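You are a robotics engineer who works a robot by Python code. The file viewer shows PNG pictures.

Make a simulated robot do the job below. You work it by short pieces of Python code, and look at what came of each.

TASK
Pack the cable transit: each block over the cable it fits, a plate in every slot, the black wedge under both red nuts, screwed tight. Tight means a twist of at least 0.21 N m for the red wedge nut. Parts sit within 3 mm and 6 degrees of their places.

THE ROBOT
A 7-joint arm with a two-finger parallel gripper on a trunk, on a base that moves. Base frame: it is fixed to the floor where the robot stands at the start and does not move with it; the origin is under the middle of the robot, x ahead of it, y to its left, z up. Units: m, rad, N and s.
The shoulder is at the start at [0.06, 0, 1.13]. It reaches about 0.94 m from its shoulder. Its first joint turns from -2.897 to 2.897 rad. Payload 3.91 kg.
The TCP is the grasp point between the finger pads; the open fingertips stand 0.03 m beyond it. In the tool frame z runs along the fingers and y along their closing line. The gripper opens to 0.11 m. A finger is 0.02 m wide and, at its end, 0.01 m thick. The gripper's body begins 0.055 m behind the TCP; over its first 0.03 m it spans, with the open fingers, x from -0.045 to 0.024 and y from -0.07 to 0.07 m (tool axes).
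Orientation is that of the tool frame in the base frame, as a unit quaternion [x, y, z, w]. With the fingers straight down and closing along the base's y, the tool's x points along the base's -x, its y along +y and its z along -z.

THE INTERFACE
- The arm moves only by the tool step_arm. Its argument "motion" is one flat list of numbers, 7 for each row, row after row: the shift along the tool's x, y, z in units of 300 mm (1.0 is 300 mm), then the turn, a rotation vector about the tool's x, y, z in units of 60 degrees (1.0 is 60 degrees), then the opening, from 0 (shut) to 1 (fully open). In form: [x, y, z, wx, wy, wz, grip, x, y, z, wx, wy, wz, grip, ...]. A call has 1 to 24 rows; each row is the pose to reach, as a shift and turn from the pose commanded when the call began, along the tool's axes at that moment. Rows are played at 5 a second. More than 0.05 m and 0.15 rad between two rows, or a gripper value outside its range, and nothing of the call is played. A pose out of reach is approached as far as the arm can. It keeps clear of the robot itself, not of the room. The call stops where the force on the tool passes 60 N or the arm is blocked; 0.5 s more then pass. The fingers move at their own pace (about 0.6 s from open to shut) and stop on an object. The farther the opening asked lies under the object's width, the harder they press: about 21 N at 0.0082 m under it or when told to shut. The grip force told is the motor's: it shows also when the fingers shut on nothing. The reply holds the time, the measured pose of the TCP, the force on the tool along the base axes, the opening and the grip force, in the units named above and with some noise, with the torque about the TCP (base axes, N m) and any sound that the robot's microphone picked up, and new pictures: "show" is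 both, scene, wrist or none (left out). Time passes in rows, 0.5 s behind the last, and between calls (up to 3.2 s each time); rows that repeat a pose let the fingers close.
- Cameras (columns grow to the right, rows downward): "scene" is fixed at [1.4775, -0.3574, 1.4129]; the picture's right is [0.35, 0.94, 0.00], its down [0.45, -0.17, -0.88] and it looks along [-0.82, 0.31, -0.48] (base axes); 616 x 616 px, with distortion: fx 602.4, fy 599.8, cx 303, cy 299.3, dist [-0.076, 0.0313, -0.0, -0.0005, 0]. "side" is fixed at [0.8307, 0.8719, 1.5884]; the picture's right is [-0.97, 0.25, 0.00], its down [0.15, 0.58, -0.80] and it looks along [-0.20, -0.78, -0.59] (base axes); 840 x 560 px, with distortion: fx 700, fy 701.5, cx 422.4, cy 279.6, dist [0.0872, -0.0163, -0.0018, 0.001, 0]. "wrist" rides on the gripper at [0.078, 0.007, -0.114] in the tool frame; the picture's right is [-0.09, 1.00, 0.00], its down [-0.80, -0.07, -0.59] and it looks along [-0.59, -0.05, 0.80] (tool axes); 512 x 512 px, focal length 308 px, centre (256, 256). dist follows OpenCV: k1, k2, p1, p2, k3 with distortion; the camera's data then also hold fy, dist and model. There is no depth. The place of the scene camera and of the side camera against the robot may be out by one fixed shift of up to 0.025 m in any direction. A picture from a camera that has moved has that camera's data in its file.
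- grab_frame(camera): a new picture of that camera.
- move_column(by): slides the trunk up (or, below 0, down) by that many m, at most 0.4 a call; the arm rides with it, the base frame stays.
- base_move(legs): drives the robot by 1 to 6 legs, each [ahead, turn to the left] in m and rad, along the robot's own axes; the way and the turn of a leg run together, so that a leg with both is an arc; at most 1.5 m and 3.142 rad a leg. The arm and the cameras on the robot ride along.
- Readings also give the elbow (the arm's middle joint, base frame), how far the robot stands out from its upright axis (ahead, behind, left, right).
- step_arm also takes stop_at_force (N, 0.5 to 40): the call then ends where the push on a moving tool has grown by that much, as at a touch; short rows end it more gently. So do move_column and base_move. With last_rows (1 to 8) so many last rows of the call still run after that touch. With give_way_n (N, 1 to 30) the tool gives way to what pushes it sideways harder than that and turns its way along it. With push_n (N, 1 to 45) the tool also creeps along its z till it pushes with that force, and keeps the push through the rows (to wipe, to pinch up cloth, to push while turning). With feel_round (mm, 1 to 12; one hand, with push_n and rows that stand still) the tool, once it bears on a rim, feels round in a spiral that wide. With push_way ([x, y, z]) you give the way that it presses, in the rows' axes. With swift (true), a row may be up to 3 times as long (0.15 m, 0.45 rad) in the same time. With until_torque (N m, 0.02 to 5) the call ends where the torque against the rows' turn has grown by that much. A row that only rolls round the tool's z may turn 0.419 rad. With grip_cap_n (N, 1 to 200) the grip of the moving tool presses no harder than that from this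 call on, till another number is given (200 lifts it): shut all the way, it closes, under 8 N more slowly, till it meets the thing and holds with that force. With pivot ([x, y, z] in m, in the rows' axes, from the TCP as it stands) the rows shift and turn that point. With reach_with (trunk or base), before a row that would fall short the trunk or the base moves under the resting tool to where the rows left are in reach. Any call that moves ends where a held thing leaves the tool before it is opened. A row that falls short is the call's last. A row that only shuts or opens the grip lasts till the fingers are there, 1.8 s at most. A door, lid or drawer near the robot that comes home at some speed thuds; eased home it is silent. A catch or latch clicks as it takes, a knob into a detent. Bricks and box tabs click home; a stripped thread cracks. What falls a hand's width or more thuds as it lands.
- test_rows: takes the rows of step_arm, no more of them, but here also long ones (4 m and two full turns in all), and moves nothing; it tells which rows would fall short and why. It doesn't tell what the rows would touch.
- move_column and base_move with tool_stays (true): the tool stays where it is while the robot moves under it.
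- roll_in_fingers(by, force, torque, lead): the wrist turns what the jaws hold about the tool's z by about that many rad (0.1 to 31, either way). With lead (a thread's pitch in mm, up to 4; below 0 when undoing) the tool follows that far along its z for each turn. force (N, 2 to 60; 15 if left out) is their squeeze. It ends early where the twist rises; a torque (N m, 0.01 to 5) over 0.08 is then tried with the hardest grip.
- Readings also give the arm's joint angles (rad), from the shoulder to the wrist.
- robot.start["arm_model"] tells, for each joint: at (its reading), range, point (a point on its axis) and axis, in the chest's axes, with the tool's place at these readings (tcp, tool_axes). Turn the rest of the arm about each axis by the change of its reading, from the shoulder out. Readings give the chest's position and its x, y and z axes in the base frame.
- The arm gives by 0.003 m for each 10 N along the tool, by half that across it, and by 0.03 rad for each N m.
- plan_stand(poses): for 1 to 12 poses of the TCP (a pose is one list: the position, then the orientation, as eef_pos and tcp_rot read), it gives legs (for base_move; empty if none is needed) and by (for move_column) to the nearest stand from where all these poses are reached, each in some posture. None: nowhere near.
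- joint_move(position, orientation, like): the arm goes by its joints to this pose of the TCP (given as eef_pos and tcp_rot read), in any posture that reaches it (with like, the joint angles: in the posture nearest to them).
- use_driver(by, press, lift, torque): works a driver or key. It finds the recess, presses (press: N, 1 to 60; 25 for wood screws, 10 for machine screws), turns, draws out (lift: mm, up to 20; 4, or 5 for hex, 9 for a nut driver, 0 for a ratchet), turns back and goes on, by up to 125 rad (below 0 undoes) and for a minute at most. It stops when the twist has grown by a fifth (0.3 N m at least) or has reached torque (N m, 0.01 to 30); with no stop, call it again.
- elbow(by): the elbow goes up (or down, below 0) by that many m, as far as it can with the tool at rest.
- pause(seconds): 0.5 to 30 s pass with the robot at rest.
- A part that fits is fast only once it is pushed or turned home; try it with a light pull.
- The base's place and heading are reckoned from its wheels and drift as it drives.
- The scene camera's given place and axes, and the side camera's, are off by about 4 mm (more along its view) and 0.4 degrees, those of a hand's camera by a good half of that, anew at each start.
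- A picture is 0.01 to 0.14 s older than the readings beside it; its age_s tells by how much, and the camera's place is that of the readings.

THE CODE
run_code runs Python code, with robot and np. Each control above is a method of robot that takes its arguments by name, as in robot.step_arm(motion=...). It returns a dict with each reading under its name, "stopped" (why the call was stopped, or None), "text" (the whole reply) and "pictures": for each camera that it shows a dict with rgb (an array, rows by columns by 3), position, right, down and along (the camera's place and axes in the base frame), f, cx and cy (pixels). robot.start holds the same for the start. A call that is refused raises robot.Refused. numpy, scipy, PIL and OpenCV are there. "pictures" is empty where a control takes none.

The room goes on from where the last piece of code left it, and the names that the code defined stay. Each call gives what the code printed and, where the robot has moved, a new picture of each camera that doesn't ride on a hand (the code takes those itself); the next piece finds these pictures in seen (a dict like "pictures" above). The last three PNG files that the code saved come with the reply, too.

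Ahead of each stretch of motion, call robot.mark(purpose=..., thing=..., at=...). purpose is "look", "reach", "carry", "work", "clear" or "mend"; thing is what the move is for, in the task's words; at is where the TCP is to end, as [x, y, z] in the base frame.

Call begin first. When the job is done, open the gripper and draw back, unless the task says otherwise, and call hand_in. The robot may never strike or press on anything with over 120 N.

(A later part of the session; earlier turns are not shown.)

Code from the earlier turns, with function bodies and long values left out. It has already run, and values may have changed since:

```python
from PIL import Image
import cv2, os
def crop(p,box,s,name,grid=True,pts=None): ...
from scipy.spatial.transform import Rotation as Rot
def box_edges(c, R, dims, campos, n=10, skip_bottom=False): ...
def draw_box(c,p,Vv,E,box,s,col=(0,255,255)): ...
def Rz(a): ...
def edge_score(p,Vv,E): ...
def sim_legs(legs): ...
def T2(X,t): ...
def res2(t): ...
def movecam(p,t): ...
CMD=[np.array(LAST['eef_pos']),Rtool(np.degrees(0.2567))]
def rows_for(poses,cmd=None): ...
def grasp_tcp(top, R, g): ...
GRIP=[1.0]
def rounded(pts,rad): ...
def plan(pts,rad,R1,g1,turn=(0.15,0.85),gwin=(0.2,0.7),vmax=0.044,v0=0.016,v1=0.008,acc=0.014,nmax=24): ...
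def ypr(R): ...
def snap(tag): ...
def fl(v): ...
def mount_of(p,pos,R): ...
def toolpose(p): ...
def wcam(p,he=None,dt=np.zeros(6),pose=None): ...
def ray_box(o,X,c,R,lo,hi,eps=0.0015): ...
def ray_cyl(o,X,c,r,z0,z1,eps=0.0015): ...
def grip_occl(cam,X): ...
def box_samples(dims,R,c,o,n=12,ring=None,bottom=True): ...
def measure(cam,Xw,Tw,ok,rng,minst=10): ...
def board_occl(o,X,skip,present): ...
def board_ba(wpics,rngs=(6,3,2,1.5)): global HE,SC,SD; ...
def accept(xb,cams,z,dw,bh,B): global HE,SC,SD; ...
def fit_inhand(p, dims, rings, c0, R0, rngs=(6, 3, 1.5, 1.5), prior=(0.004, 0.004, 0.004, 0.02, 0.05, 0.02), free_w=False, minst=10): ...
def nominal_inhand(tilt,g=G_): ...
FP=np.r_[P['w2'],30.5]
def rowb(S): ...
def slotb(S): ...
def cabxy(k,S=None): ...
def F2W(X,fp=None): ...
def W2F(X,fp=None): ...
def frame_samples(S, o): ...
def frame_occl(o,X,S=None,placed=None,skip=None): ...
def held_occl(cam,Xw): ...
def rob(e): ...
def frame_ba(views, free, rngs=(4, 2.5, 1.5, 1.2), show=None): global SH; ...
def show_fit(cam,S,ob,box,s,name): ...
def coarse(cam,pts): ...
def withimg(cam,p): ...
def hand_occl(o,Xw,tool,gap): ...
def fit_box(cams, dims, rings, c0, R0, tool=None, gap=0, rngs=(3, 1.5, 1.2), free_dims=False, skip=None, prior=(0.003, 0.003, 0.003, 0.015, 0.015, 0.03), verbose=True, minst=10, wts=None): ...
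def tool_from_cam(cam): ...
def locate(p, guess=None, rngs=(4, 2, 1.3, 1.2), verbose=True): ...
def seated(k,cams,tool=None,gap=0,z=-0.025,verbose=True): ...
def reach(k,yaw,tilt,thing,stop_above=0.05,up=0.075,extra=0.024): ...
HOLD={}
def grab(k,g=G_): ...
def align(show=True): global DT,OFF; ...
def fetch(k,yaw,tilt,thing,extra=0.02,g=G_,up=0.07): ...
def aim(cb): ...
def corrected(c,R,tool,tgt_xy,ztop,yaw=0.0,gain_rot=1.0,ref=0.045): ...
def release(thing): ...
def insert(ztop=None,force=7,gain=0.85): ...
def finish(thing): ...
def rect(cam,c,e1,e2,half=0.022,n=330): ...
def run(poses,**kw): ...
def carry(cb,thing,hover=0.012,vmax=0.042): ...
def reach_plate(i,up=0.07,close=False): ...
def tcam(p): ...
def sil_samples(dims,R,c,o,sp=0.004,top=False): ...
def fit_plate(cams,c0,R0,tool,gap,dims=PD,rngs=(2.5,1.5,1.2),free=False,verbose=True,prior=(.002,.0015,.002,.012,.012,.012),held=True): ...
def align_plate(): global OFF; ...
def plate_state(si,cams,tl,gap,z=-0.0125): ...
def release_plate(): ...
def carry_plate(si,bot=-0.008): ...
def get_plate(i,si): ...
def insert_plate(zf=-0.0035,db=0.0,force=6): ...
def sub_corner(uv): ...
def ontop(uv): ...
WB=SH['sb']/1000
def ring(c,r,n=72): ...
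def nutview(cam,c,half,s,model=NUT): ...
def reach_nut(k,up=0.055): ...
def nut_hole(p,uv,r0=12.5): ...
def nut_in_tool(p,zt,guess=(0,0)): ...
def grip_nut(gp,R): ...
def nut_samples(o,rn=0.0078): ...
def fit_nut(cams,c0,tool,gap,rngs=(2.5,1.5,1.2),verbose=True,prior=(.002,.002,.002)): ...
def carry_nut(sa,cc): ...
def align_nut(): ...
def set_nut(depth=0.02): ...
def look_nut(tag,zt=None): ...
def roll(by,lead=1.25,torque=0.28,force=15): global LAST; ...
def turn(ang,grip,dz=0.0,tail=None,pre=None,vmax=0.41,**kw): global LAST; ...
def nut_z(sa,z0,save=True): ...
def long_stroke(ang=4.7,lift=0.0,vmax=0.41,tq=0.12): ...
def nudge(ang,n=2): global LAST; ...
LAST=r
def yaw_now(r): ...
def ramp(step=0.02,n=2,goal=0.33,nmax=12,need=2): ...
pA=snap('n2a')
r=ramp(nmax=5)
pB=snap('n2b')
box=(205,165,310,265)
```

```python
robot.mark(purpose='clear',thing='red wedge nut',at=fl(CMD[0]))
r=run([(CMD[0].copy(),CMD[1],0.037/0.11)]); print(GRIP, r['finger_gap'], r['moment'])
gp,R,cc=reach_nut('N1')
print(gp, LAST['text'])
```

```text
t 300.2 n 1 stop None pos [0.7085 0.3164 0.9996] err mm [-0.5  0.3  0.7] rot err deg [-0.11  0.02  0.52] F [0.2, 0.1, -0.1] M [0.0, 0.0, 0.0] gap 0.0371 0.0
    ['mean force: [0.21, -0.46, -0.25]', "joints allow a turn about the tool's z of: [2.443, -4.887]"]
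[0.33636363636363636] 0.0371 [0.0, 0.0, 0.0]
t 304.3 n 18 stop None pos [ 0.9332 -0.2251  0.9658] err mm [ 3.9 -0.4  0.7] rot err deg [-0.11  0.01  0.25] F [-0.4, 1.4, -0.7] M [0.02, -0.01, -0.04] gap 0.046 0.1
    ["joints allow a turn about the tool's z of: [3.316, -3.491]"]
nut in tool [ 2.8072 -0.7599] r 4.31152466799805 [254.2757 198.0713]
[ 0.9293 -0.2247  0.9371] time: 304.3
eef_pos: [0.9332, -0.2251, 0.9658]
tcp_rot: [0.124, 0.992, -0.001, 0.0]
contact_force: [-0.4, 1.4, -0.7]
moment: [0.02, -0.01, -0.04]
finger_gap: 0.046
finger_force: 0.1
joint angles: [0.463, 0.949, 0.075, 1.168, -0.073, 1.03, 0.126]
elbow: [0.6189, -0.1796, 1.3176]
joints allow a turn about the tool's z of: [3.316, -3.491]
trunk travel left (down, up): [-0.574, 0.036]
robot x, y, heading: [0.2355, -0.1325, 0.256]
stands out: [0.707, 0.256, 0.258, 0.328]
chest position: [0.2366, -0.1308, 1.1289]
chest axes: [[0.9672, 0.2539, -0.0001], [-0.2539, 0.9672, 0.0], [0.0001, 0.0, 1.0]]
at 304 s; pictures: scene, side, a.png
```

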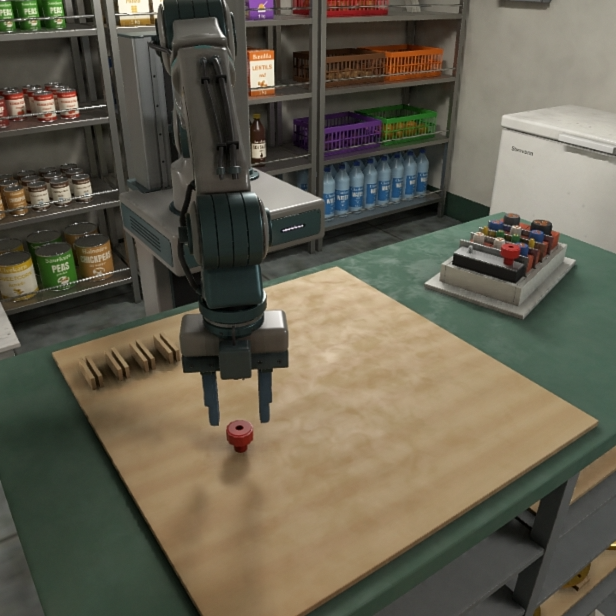

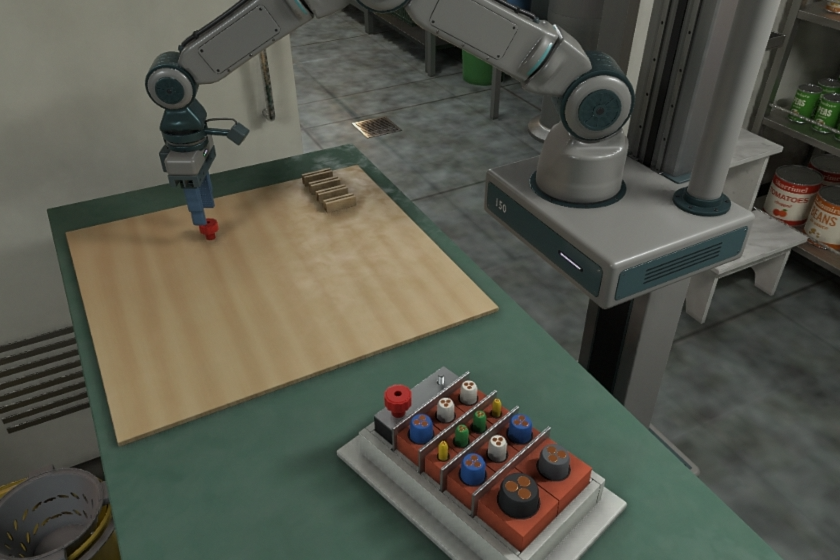

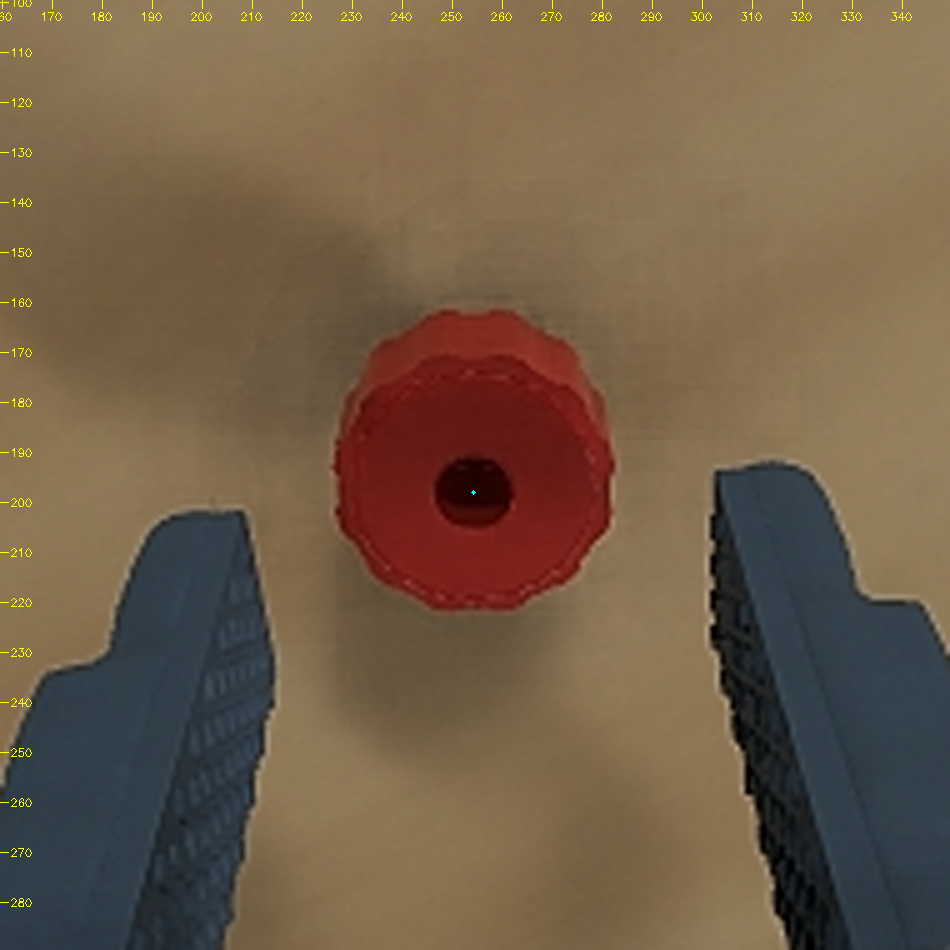

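```python
dlt=np.array([0.0038,0.0005,0.0]); CMD[0]=CMD[0]+dlt; CMD[1]=Rot.from_rotvec([0,0,np.radians(0.39)])*CMD[1]; gp=gp+dlt+R.apply([0.0005,0,0])
cc=grip_nut(gp,R)
print(LAST['text'])
```

```text
[ 2.8072 -0.7599] 4.31152466799805 [254.2757 198.0713]
t 305.7 n 5 stop None pos [ 0.9292 -0.2245  0.9387] err mm [-0.8 -0.   1.6] rot err deg [-0.11  0.01  0.25] F [-0.1, 0.3, 0.3] M [0.01, -0.01, -0.02] gap 0.029 21.7
    ["joints allow a turn about the tool's z of: [3.316, -3.665]"]
in hand [0.143  0.5563] 4.125293303007641 [257.2978 228.0217]
time: 305.7
eef_pos: [0.9292, -0.2245, 0.9387]
tcp_rot: [0.124, 0.992, -0.001, 0.0]
contact_force: [-0.1, 0.3, 0.3]
moment: [0.01, -0.01, -0.02]
finger_gap: 0.029
finger_force: 21.7
joint angles: [0.463, 0.981, 0.072, 1.192, -0.075, 0.974, 0.126]
elbow: [0.6242, -0.1844, 1.3086]
joints allow a turn about the tool's z of: [3.316, -3.665]
trunk travel left (down, up): [-0.574, 0.036]
robot x, y, heading: [0.2356, -0.1325, 0.256]
stands out: [0.704, 0.256, 0.258, 0.327]
chest position: [0.2366, -0.1308, 1.1289]
chest axes: [[0.9673, 0.2538, -0.0001], [-0.2538, 0.9673, 0.0], [0.0001, 0.0, 1.0]]
at 306 s; pictures: scene, side, a.png
```

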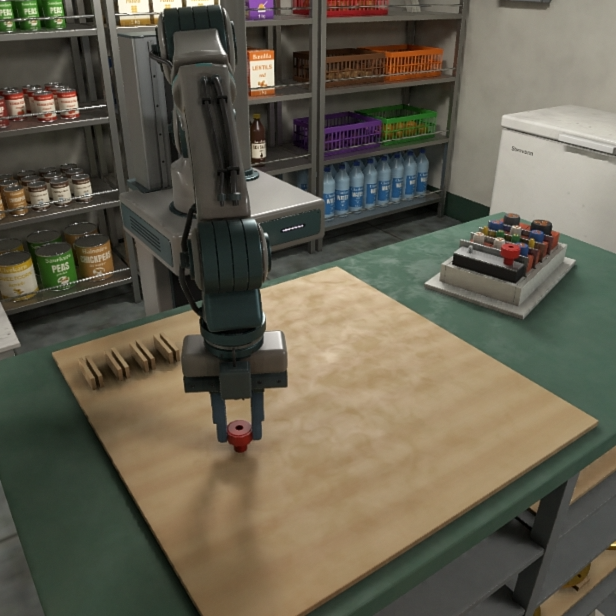

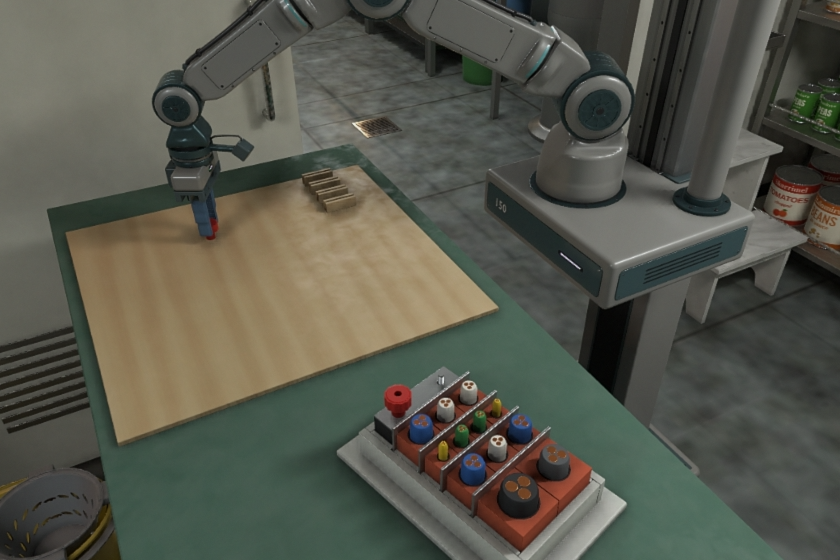

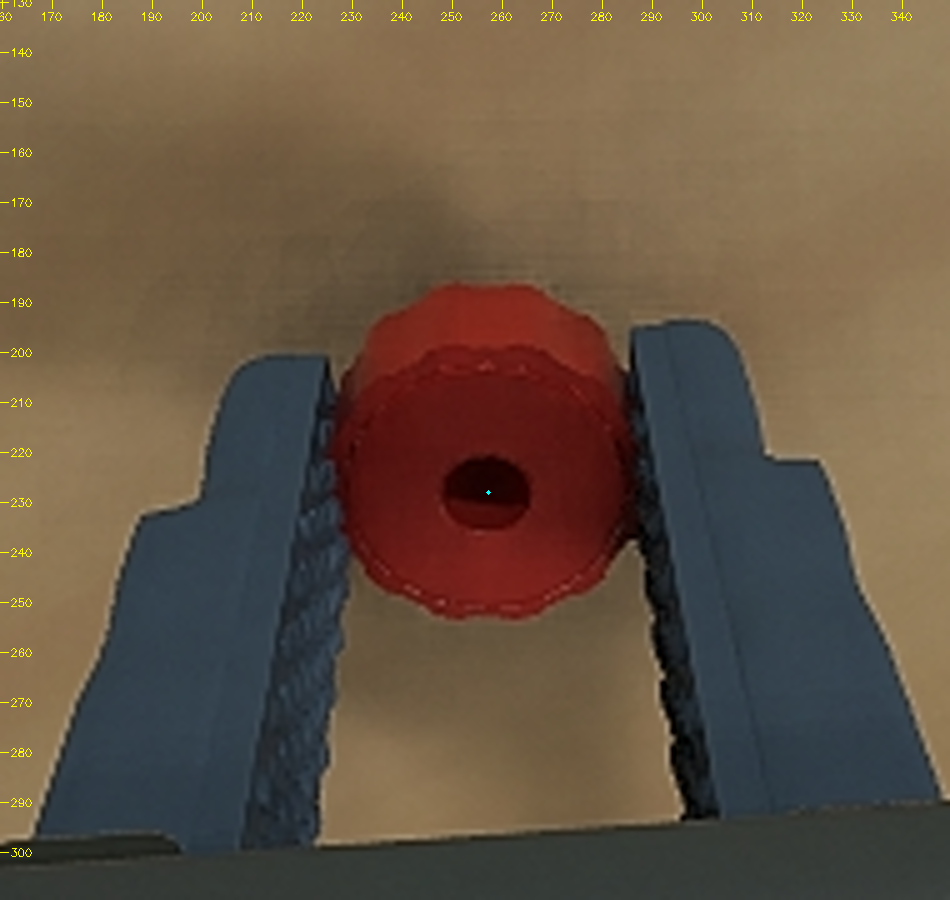

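```python
carry_nut(-0.036,cc); HOLD['cin'][2]=0.0142
align_nut()
print(LAST['text'])
```

```text
t 309.9 n 19 stop None pos [0.6453 0.2798 1.019 ] err mm [-1.4  1.  -0.1] rot err deg [ 0.23 -0.03  0.14] F [-0.1, -0.3, -0.5] M [-0.02, 0.0, 0.0] gap 0.029 21.5
    ["joints allow a turn about the tool's z of: [2.618, -4.887]"]
  in hand [-0.0931  0.3095] 4.295048779536052
  loc n 199 med 0.31 inl 0.91 d [-1.4 -1.4  0.1  1.9  1.3  0.2] tool-cmd [-2.  -0.5  1.7  3.4  1.6 -0. ] tool-meas [-0.6 -1.5  1.8]
  target -36.0 -42.39315568744094 wrist only [-37.17 -41.09  30.99] axis tilt deg [0.02 0.21]
  nut top [-36.91 -40.77  30.76] neck r 7.84 [(44, 0.31)] in tool [-0.05  0.71 14.43]
  nut top [-37.09 -41.17  30.82] neck r 7.74 [(24, 0.11), (44, 0.37)] in tool [-0.21  0.31 14.37]
time: 309.9
eef_pos: [0.6453, 0.2798, 1.019]
tcp_rot: [0.125, 0.992, 0.002, 0.0]
contact_force: [-0.1, -0.3, -0.5]
moment: [-0.02, 0.0, 0.0]
finger_gap: 0.029
finger_force: 21.5
joint angles: [-0.443, 0.588, 0.194, 1.709, -0.14, 0.855, 1.203]
elbow: [0.4758, 0.0442, 1.4249]
joints allow a turn about the tool's z of: [2.618, -4.887]
trunk travel left (down, up): [-0.574, 0.036]
robot x, y, heading: [0.2356, -0.1325, 0.256]
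stands out: [0.56, 0.256, 0.36, 0.258]
chest position: [0.2366, -0.1305, 1.1292]
chest axes: [[0.9673, 0.2538, -0.0001], [-0.2538, 0.9673, -0.0002], [0.0001, 0.0002, 1.0]]
at 310 s; pictures: scene, side, b.png, a.png
```

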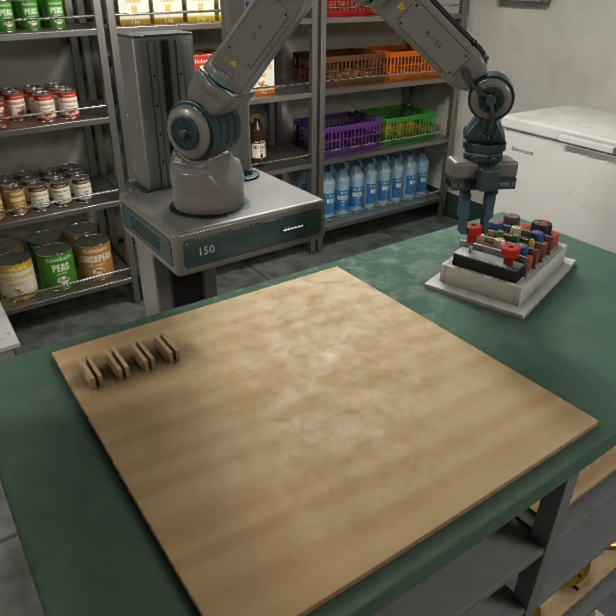

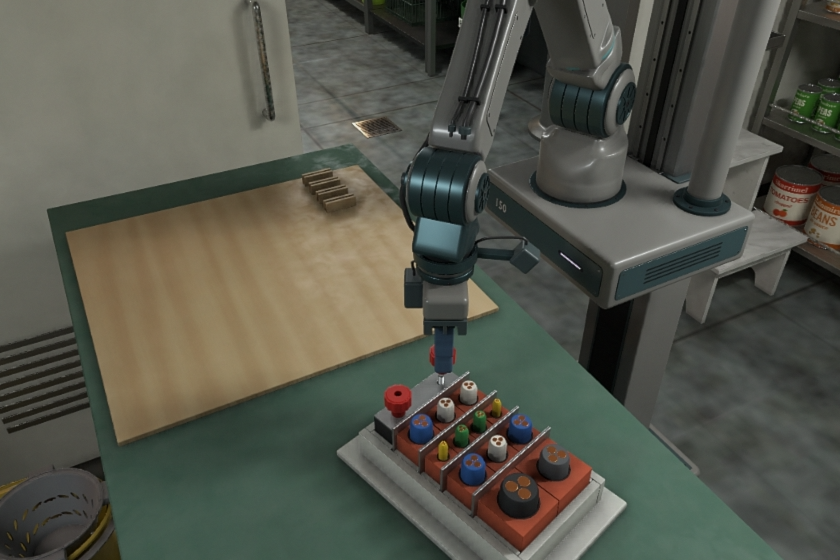

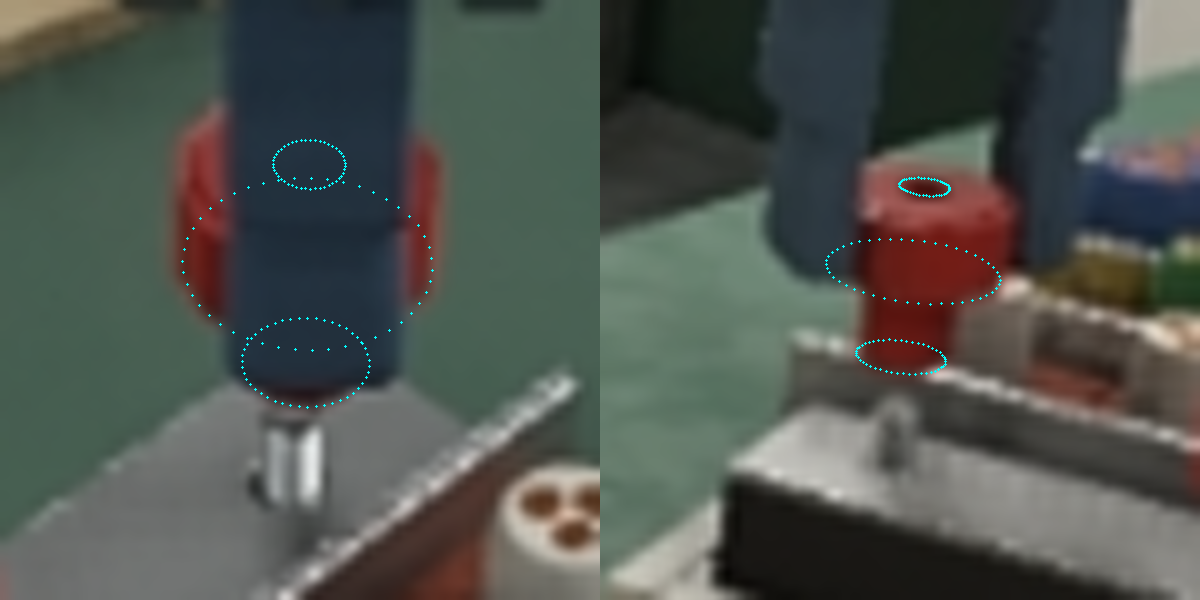

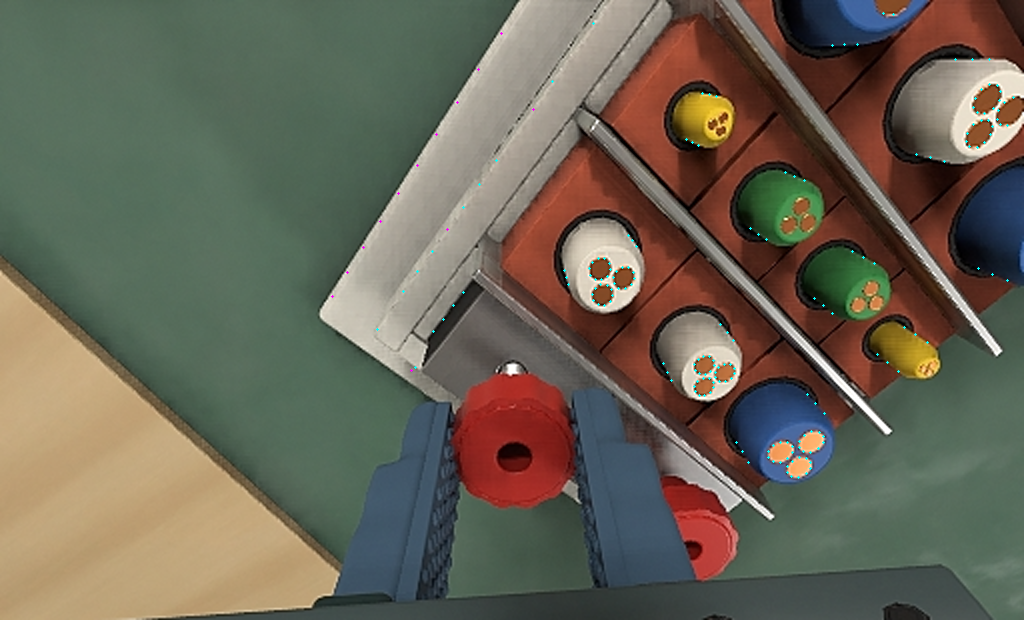

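```python
c=HOLD['cw']; e=F2W([HOLD['sa'],WB+0.0001,0])-c; e[2]=0; print(e*1000)
p0=CMD[0]+e; Rk=CMD[1]
r=run([(p0-[0,0,z],Rk,0.0) for z in(0.003,0.0055)])
align_nut()
```

```text
[ 1.5093 -0.4172  0.    ]
t 310.6 n 2 stop None pos [0.6486 0.2779 1.0123] err mm [ 0.4 -0.5 -1.3] rot err deg [ 0.23 -0.03  0.14] F [-0.1, -0.4, 0.0] M [0.02, -0.05, 0.01] gap 0.029 20.8
    ["joints allow a turn about the tool's z of: [2.618, -4.887]"]
  in hand [-0.1012  0.3023] 4.297360843661419
  loc n 185 med 0.29 inl 0.9 d [-2.3 -1.1 -0.3  1.7  1.5 -0.3] tool-cmd [-0.3 -0.7  1.8  3.1 -0.   0.2] tool-meas [-0.7 -0.2  3.1]
  target -36.0 -42.39315568744094 wrist only [-34.73 -43.27  25.61] axis tilt deg [0.09 0.15]
  nut top [-34.42 -43.2   24.86] neck r 7.91 [(43, 0.21)] in tool [-0.27  0.57 14.96]
  nut top [-34.47 -43.57  24.96] neck r 7.88 [(24, 0.11), (43, 0.26)] in tool [-0.5   0.27 14.85]
at 311 s; pictures: scene, side, b.png, a.png
```

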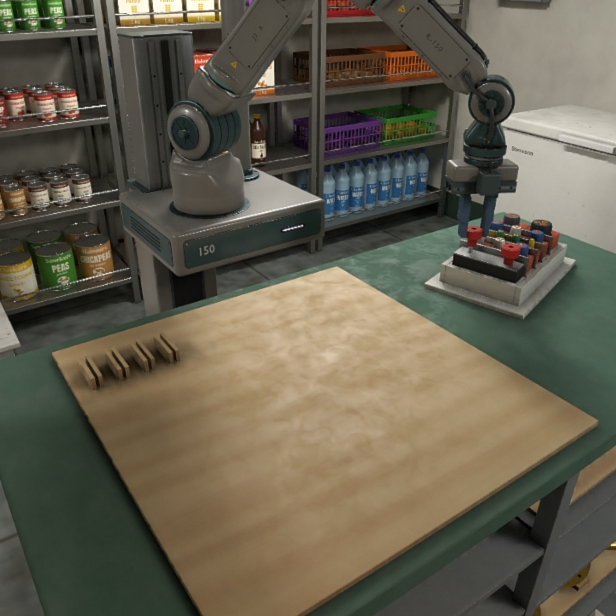

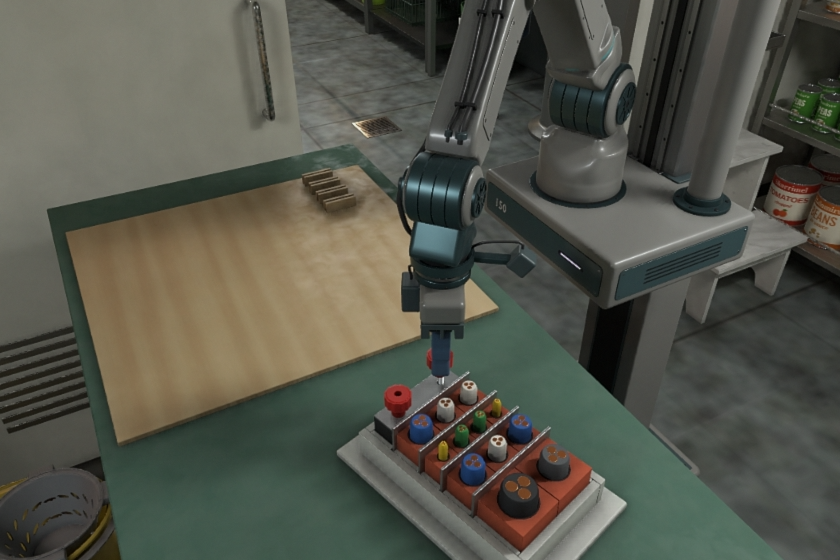

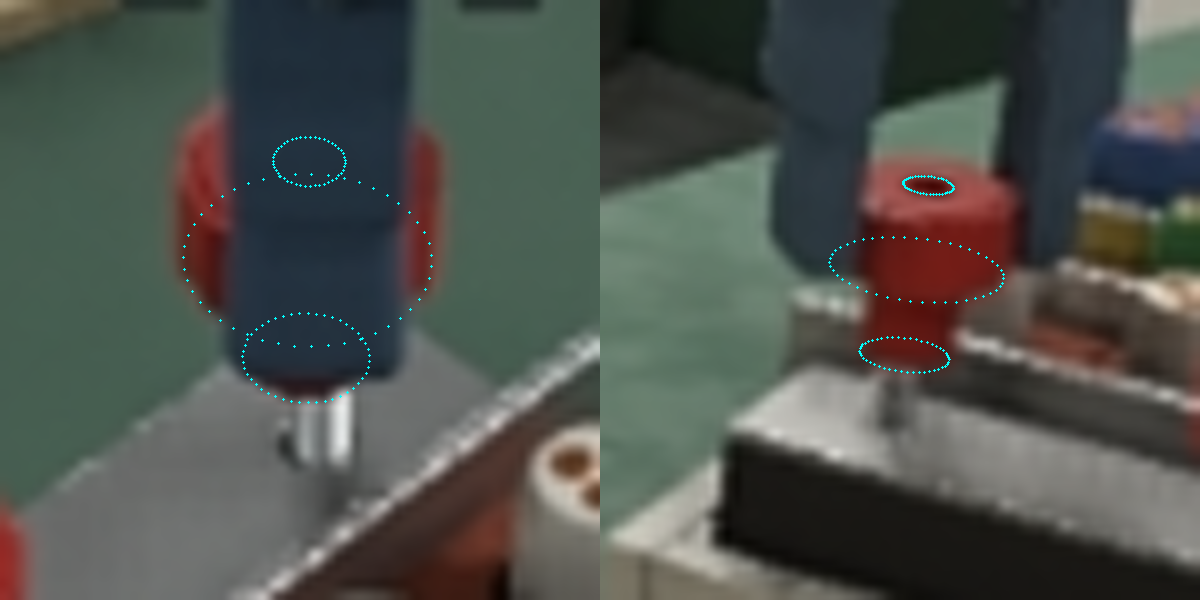

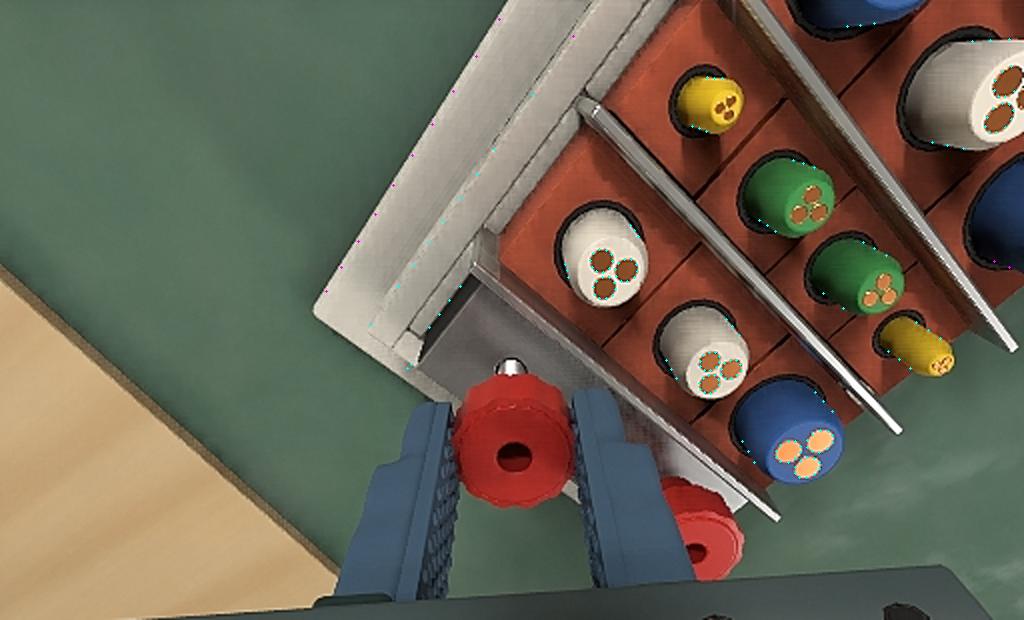

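```python
c,tl=HOLD['cw'],HOLD['tool']; e=F2W([HOLD['sa'],WB+0.0001,0])-c; e[2]=0
d=0.4*((tl[0]-CMD[0])-np.array([-0.0002,-0.0013,0]))*[1,1,0]; p0=CMD[0]+0.92*e+d; Rk=CMD[1]; print('corr',((0.92*e+d)@Rz(FP[3])*1000).round(2))
r=run([(p0-[0,0,z],Rk,0.0) for z in [0.0005,0.0015,0.003,0.005,0.007,0.009,0.011,0.013,0.015]],stop_at_force=4)
if r['stopped']: CMD[0]=np.r_[p0[:2],r['eef_pos'][2]+0.001]; CMD[1]=Rk
print(r['text'])
cam,c1,on=look_nut('setN1')
```

```text
corr [-1.34  1.4   0.  ]
t 313.0 n 9 stop stopped in row 9: the force on the tool changed by as much as was asked; the commanded pose now lies on the row's line, as far along as the tool got pos [0.6469 0.2781 1.0035] err mm [ 0.5 -0.8  4.9] rot err deg [ 0.11 -0.01  0.14] F [0.2, -1.7, 1.4] M [-0.09, 0.01, -0.02] gap 0.029 21.1
    ["joints allow a turn about the tool's z of: [2.618, -4.887]", "stopped in row 9: the force on the tool changed by as much as was asked; the commanded pose now lies on the row's line, as far along as the tool got"]
time: 313.0
eef_pos: [0.6469, 0.2781, 1.0035]
tcp_rot: [0.125, 0.992, 0.001, 0.0]
contact_force: [0.2, -1.7, 1.4]
moment: [-0.09, 0.01, -0.02]
finger_gap: 0.029
finger_force: 21.1
joint angles: [-0.447, 0.614, 0.185, 1.716, -0.145, 0.824, 1.204]
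elbow: [0.4809, 0.0496, 1.4202]
joints allow a turn about the tool's z of: [2.618, -4.887]
trunk travel left (down, up): [-0.574, 0.036]
robot x, y, heading: [0.2356, -0.1325, 0.256]
stands out: [0.561, 0.256, 0.359, 0.258]
chest position: [0.2366, -0.1307, 1.1291]
chest axes: [[0.9673, 0.2538, -0.0001], [-0.2538, 0.9673, -0.0001], [0.0, 0.0001, 1.0]]
stopped in row 9: the force on the tool changed by as much as was asked; the commanded pose now lies on the row's line, as far along as the tool got
  loc n 166 med 0.29 inl 0.92 d [-2.4 -1.5  0.3  1.1  1.1  1.2] tool-cmd [-0.3 -1.1  0.3  2.4  0.8  0.4] tool-meas [-0.8 -0.3  1.3]
  tool in frame [-36.24 -42.06   9.22] yaw -45.0 hole in tool [-0.14  0.34] on-axis top [-36.02 -42.41  14.58]
  nut top [-35.97 -42.46  14.46] neck r 7.78 [(24, 0.12), (44, 0.21)] in tool [-0.48  0.32 14.76]
at 313 s; pictures: scene, side, b.png, a.png
```

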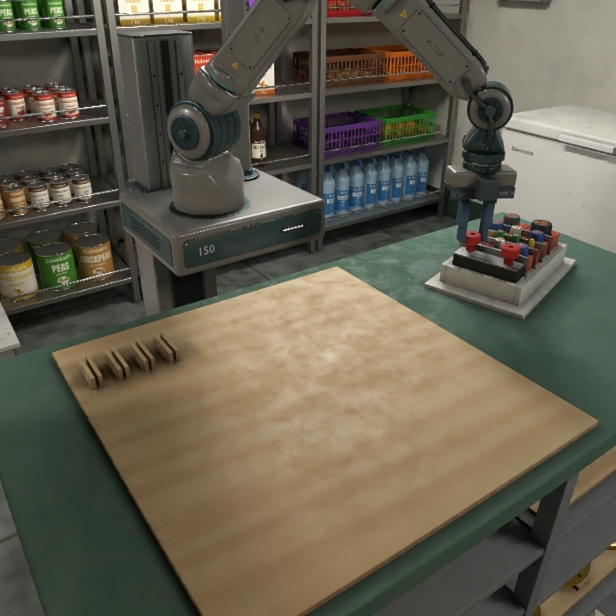

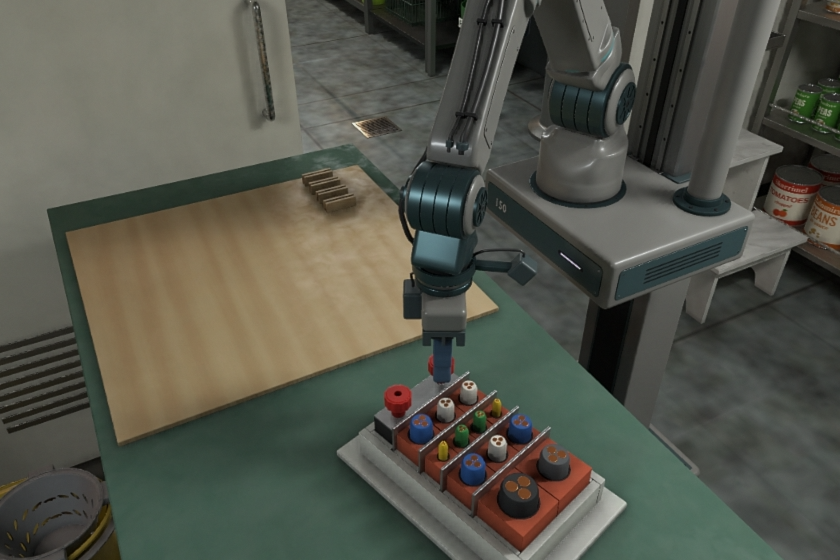

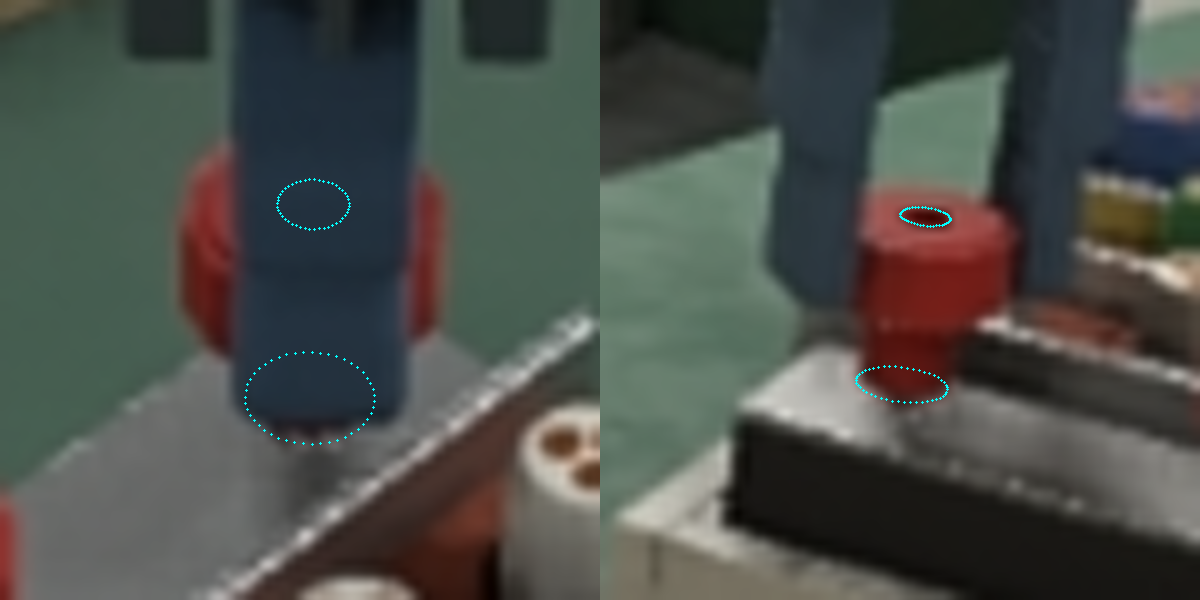

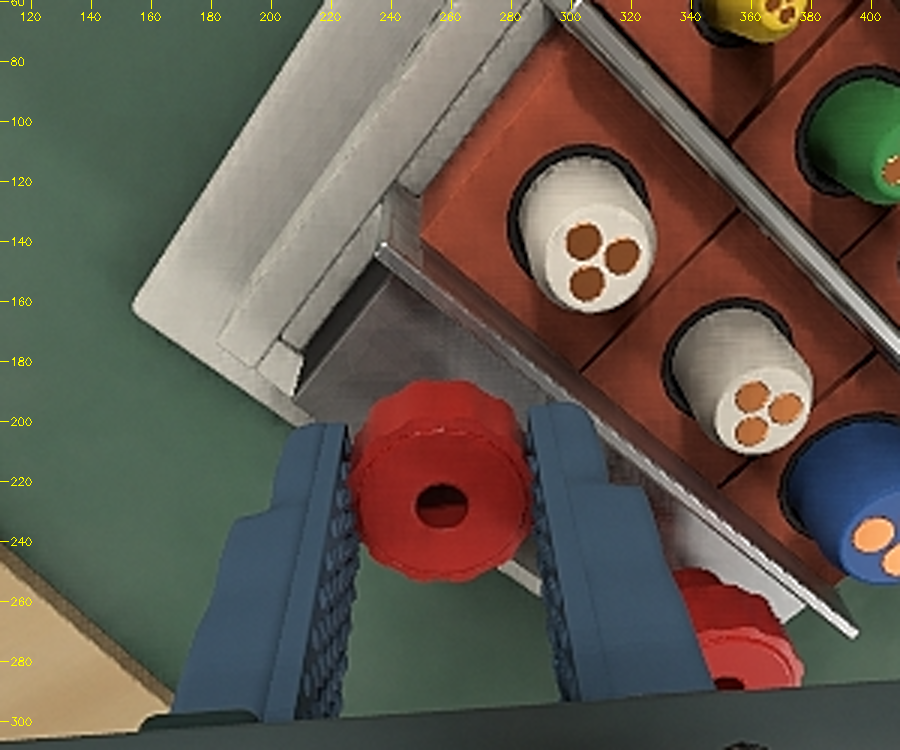

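```python
robot.mark(purpose='work',thing='red wedge nut, screw down',at=fl(np.array(LAST['eef_pos'])-[0,0,0.005]))
r=turn(1.41,0.0,dz=0.0005,vmax=0.3,until_torque=0.15,grip_cap_n=10)
assert r['stopped'] is None
z=nut_z(-0.036,0.0142)
r=long_stroke(ang=5.0,lift=0.0)
z=nut_z(-0.036,z-0.0009)
p=snap('n1s1'); crop(p,(110,60,410,310),3,'a.png')
```

```text
t 314.6 rows 6 stop None pos [0.6479, 0.2783, 1.0032] yaw -125.9 F [2.5, -1.5, -0.5] M [-0.01, 0.0, 0.02] gap 0.029 10.5 q [-0.717, 0.616, -0.18, 1.712, 0.138, 0.824, 2.4]
    ["joints allow a turn about the tool's z of: [1.222, -6.283]"]
  nut top [-36.04 -42.48  14.52] neck r 7.51 [(34, 0.23), (23, 0.41)] in tool [ 0.08 -1.43 14.6 ]
t 319.0 rows 16 stop None pos [0.6472, 0.2778, 1.0017] yaw 160.5 F [0.0, 0.0, 0.2] M [0.01, -0.01, 0.02] gap 0.0308 9.5 q [0.082, 0.862, 1.0, 1.717, -0.834, 1.047, -1.866]
    ["joints allow a turn about the tool's z of: [6.283, -1.396]"]
t 322.2 rows 14 stop None pos [0.6468, 0.2782, 1.0021] yaw -126.0 F [2.2, -3.2, 0.8] M [-0.1, 0.06, 0.07] gap 0.0309 10.0 q [-0.712, 0.614, -0.173, 1.716, 0.129, 0.822, 2.405]
    ["joints allow a turn about the tool's z of: [1.222, -6.283]"]
  nut top [-36.07 -42.46  13.59] neck r 7.51 [(34, 0.15), (17, 0.13)] in tool [ 0.33 -0.34 14.44]
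at 322 s; pictures: scene, side, b.png, a.png
```

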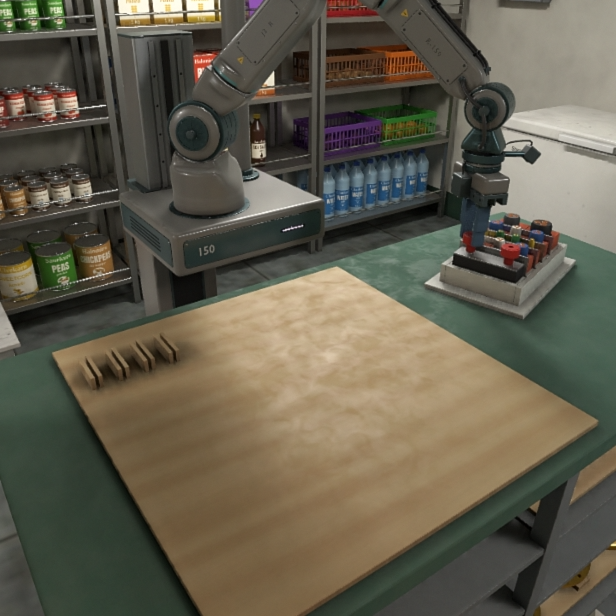

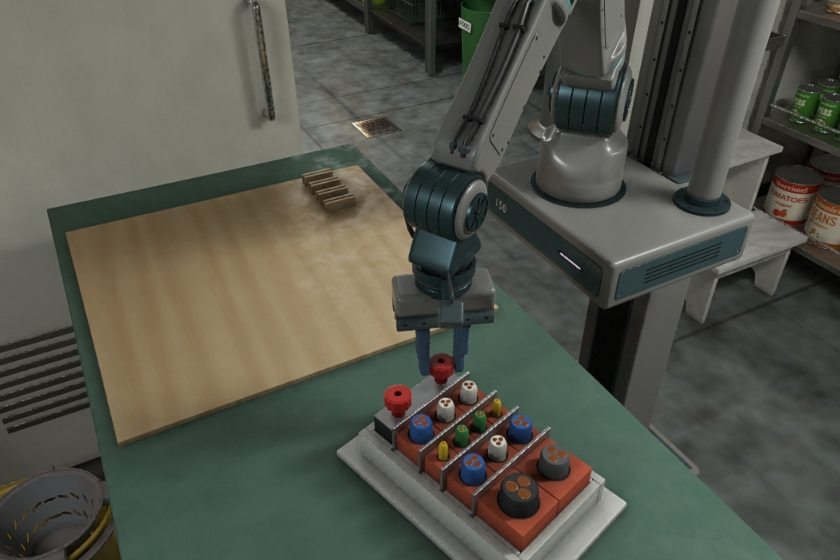

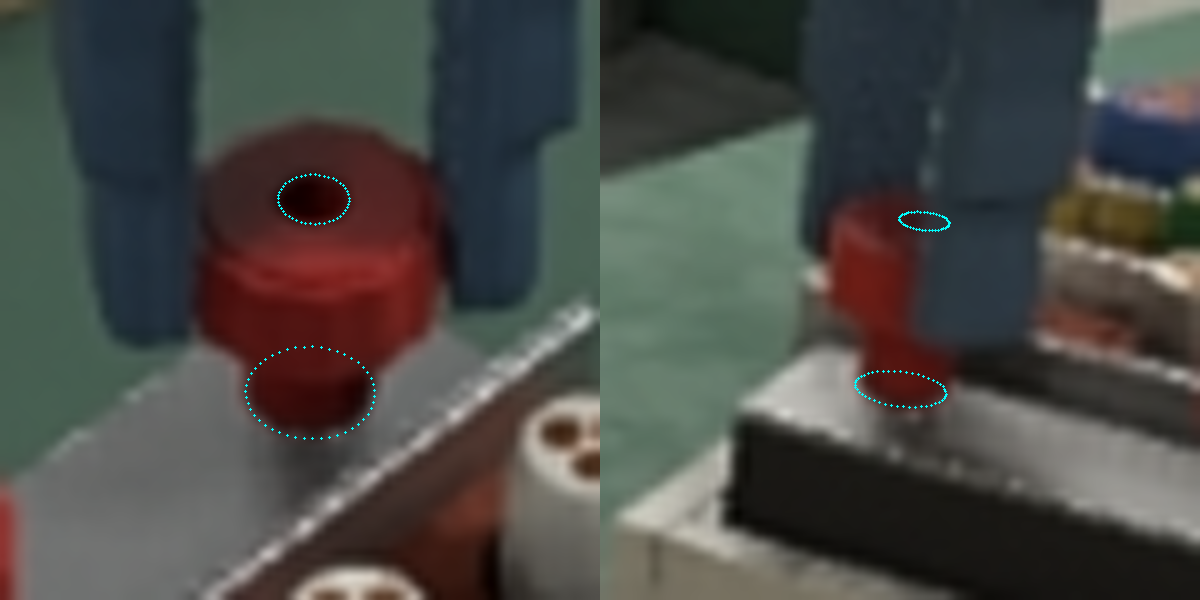

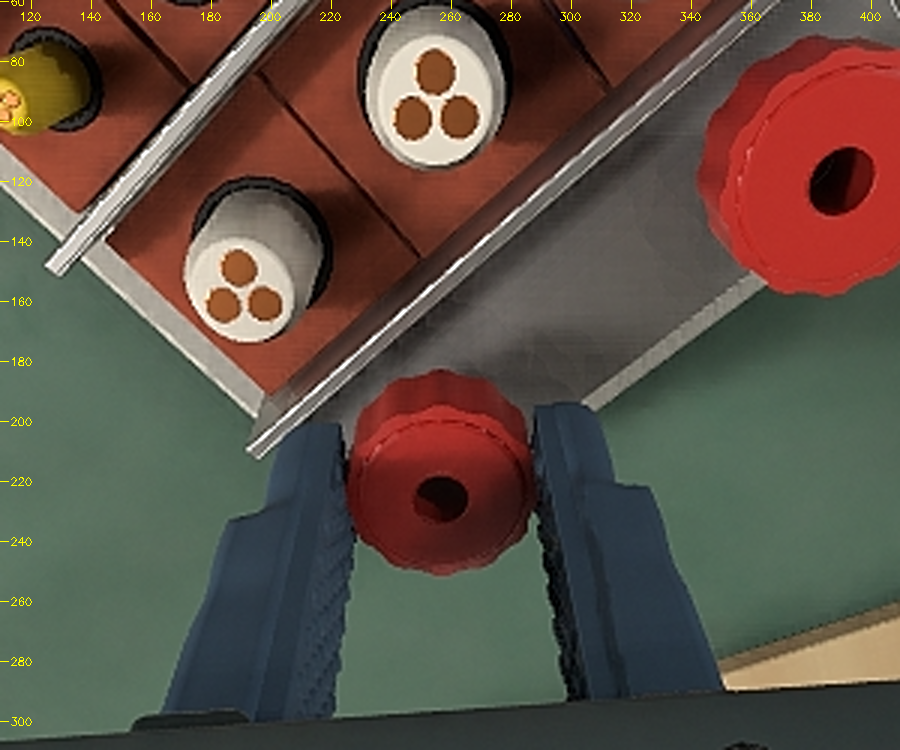

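```python
for i in range(3):
    r=long_stroke(ang=5.5,lift=0.0,tq=0.14)
    z=nut_z(-0.036,z-0.0011)
    if r['stopped'] or z<0.0108: break
p=snap('n1s2'); crop(p,(110,60,410,310),3,'a.png')
```

```text
t 327.1 rows 17 stop None pos [0.6471, 0.2778, 1.0004] yaw -170.5 F [1.4, -0.3, 1.2] M [-0.05, -0.1, 0.03] gap 0.0309 10.0 q [0.12, 0.915, 1.079, 1.716, -0.906, 1.094, -2.327]
    ["joints allow a turn about the tool's z of: [6.283, -0.873]"]
t 330.5 rows 15 stop None pos [0.6468, 0.2764, 0.9999] yaw -126.2 F [2.0, -3.6, 0.0] M [-0.04, 0.01, 0.05] gap 0.0308 10.4 q [-0.721, 0.62, -0.187, 1.714, 0.145, 0.82, 2.393]
    ["joints allow a turn about the tool's z of: [1.222, -6.283]"]
  nut top [-36.06 -42.44  12.52] neck r 7.57 [(34, 0.18), (16, 0.3)] in tool [ 2.08 -0.54 13.31]
t 335.6 rows 17 stop None pos [0.6467, 0.2764, 1.0002] yaw -170.6 F [1.4, -0.7, 0.3] M [-0.03, 0.04, 0.07] gap 0.0308 10.1 q [0.119, 0.913, 1.073, 1.716, -0.904, 1.093, -2.325]
    ["joints allow a turn about the tool's z of: [6.283, -0.873]"]
t 339.0 rows 15 stop None pos [0.6469, 0.2771, 1.0004] yaw -126.1 F [2.3, -3.5, 0.2] M [-0.06, 0.0, 0.02] gap 0.0305 10.5 q [-0.73, 0.623, -0.199, 1.712, 0.157, 0.824, 2.384]
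    ["joints allow a turn about the tool's z of: [1.222, -6.283]"]
  nut top [-36.03 -42.38  11.61] neck r 7.69 [(34, 0.14), (20, 0.17)] in tool [ 1.49 -0.54 14.72]
t 344.0 rows 17 stop None pos [0.6469, 0.2775, 1.0007] yaw -170.5 F [3.7, -2.1, 0.7] M [0.0, -0.01, -0.02] gap 0.0302 9.8 q [0.112, 0.909, 1.061, 1.714, -0.897, 1.087, -2.334]
    ["joints allow a turn about the tool's z of: [6.283, -0.873]"]
t 347.4 rows 15 stop None pos [0.6472, 0.2784, 0.9992] yaw -126.2 F [2.2, -1.7, -0.6] M [-0.03, -0.04, 0.03] gap 0.0291 10.5 q [-0.735, 0.623, -0.208, 1.716, 0.162, 0.819, 2.382]
    ["joints allow a turn about the tool's z of: [1.222, -6.283]"]
  nut top [-36.06 -42.41  10.34] neck r 7.69 [(24, 0.22), (8, 0.1)] in tool [ 0.1  -0.74 14.78]
at 347 s; pictures: scene, side, b.png, a.png
```

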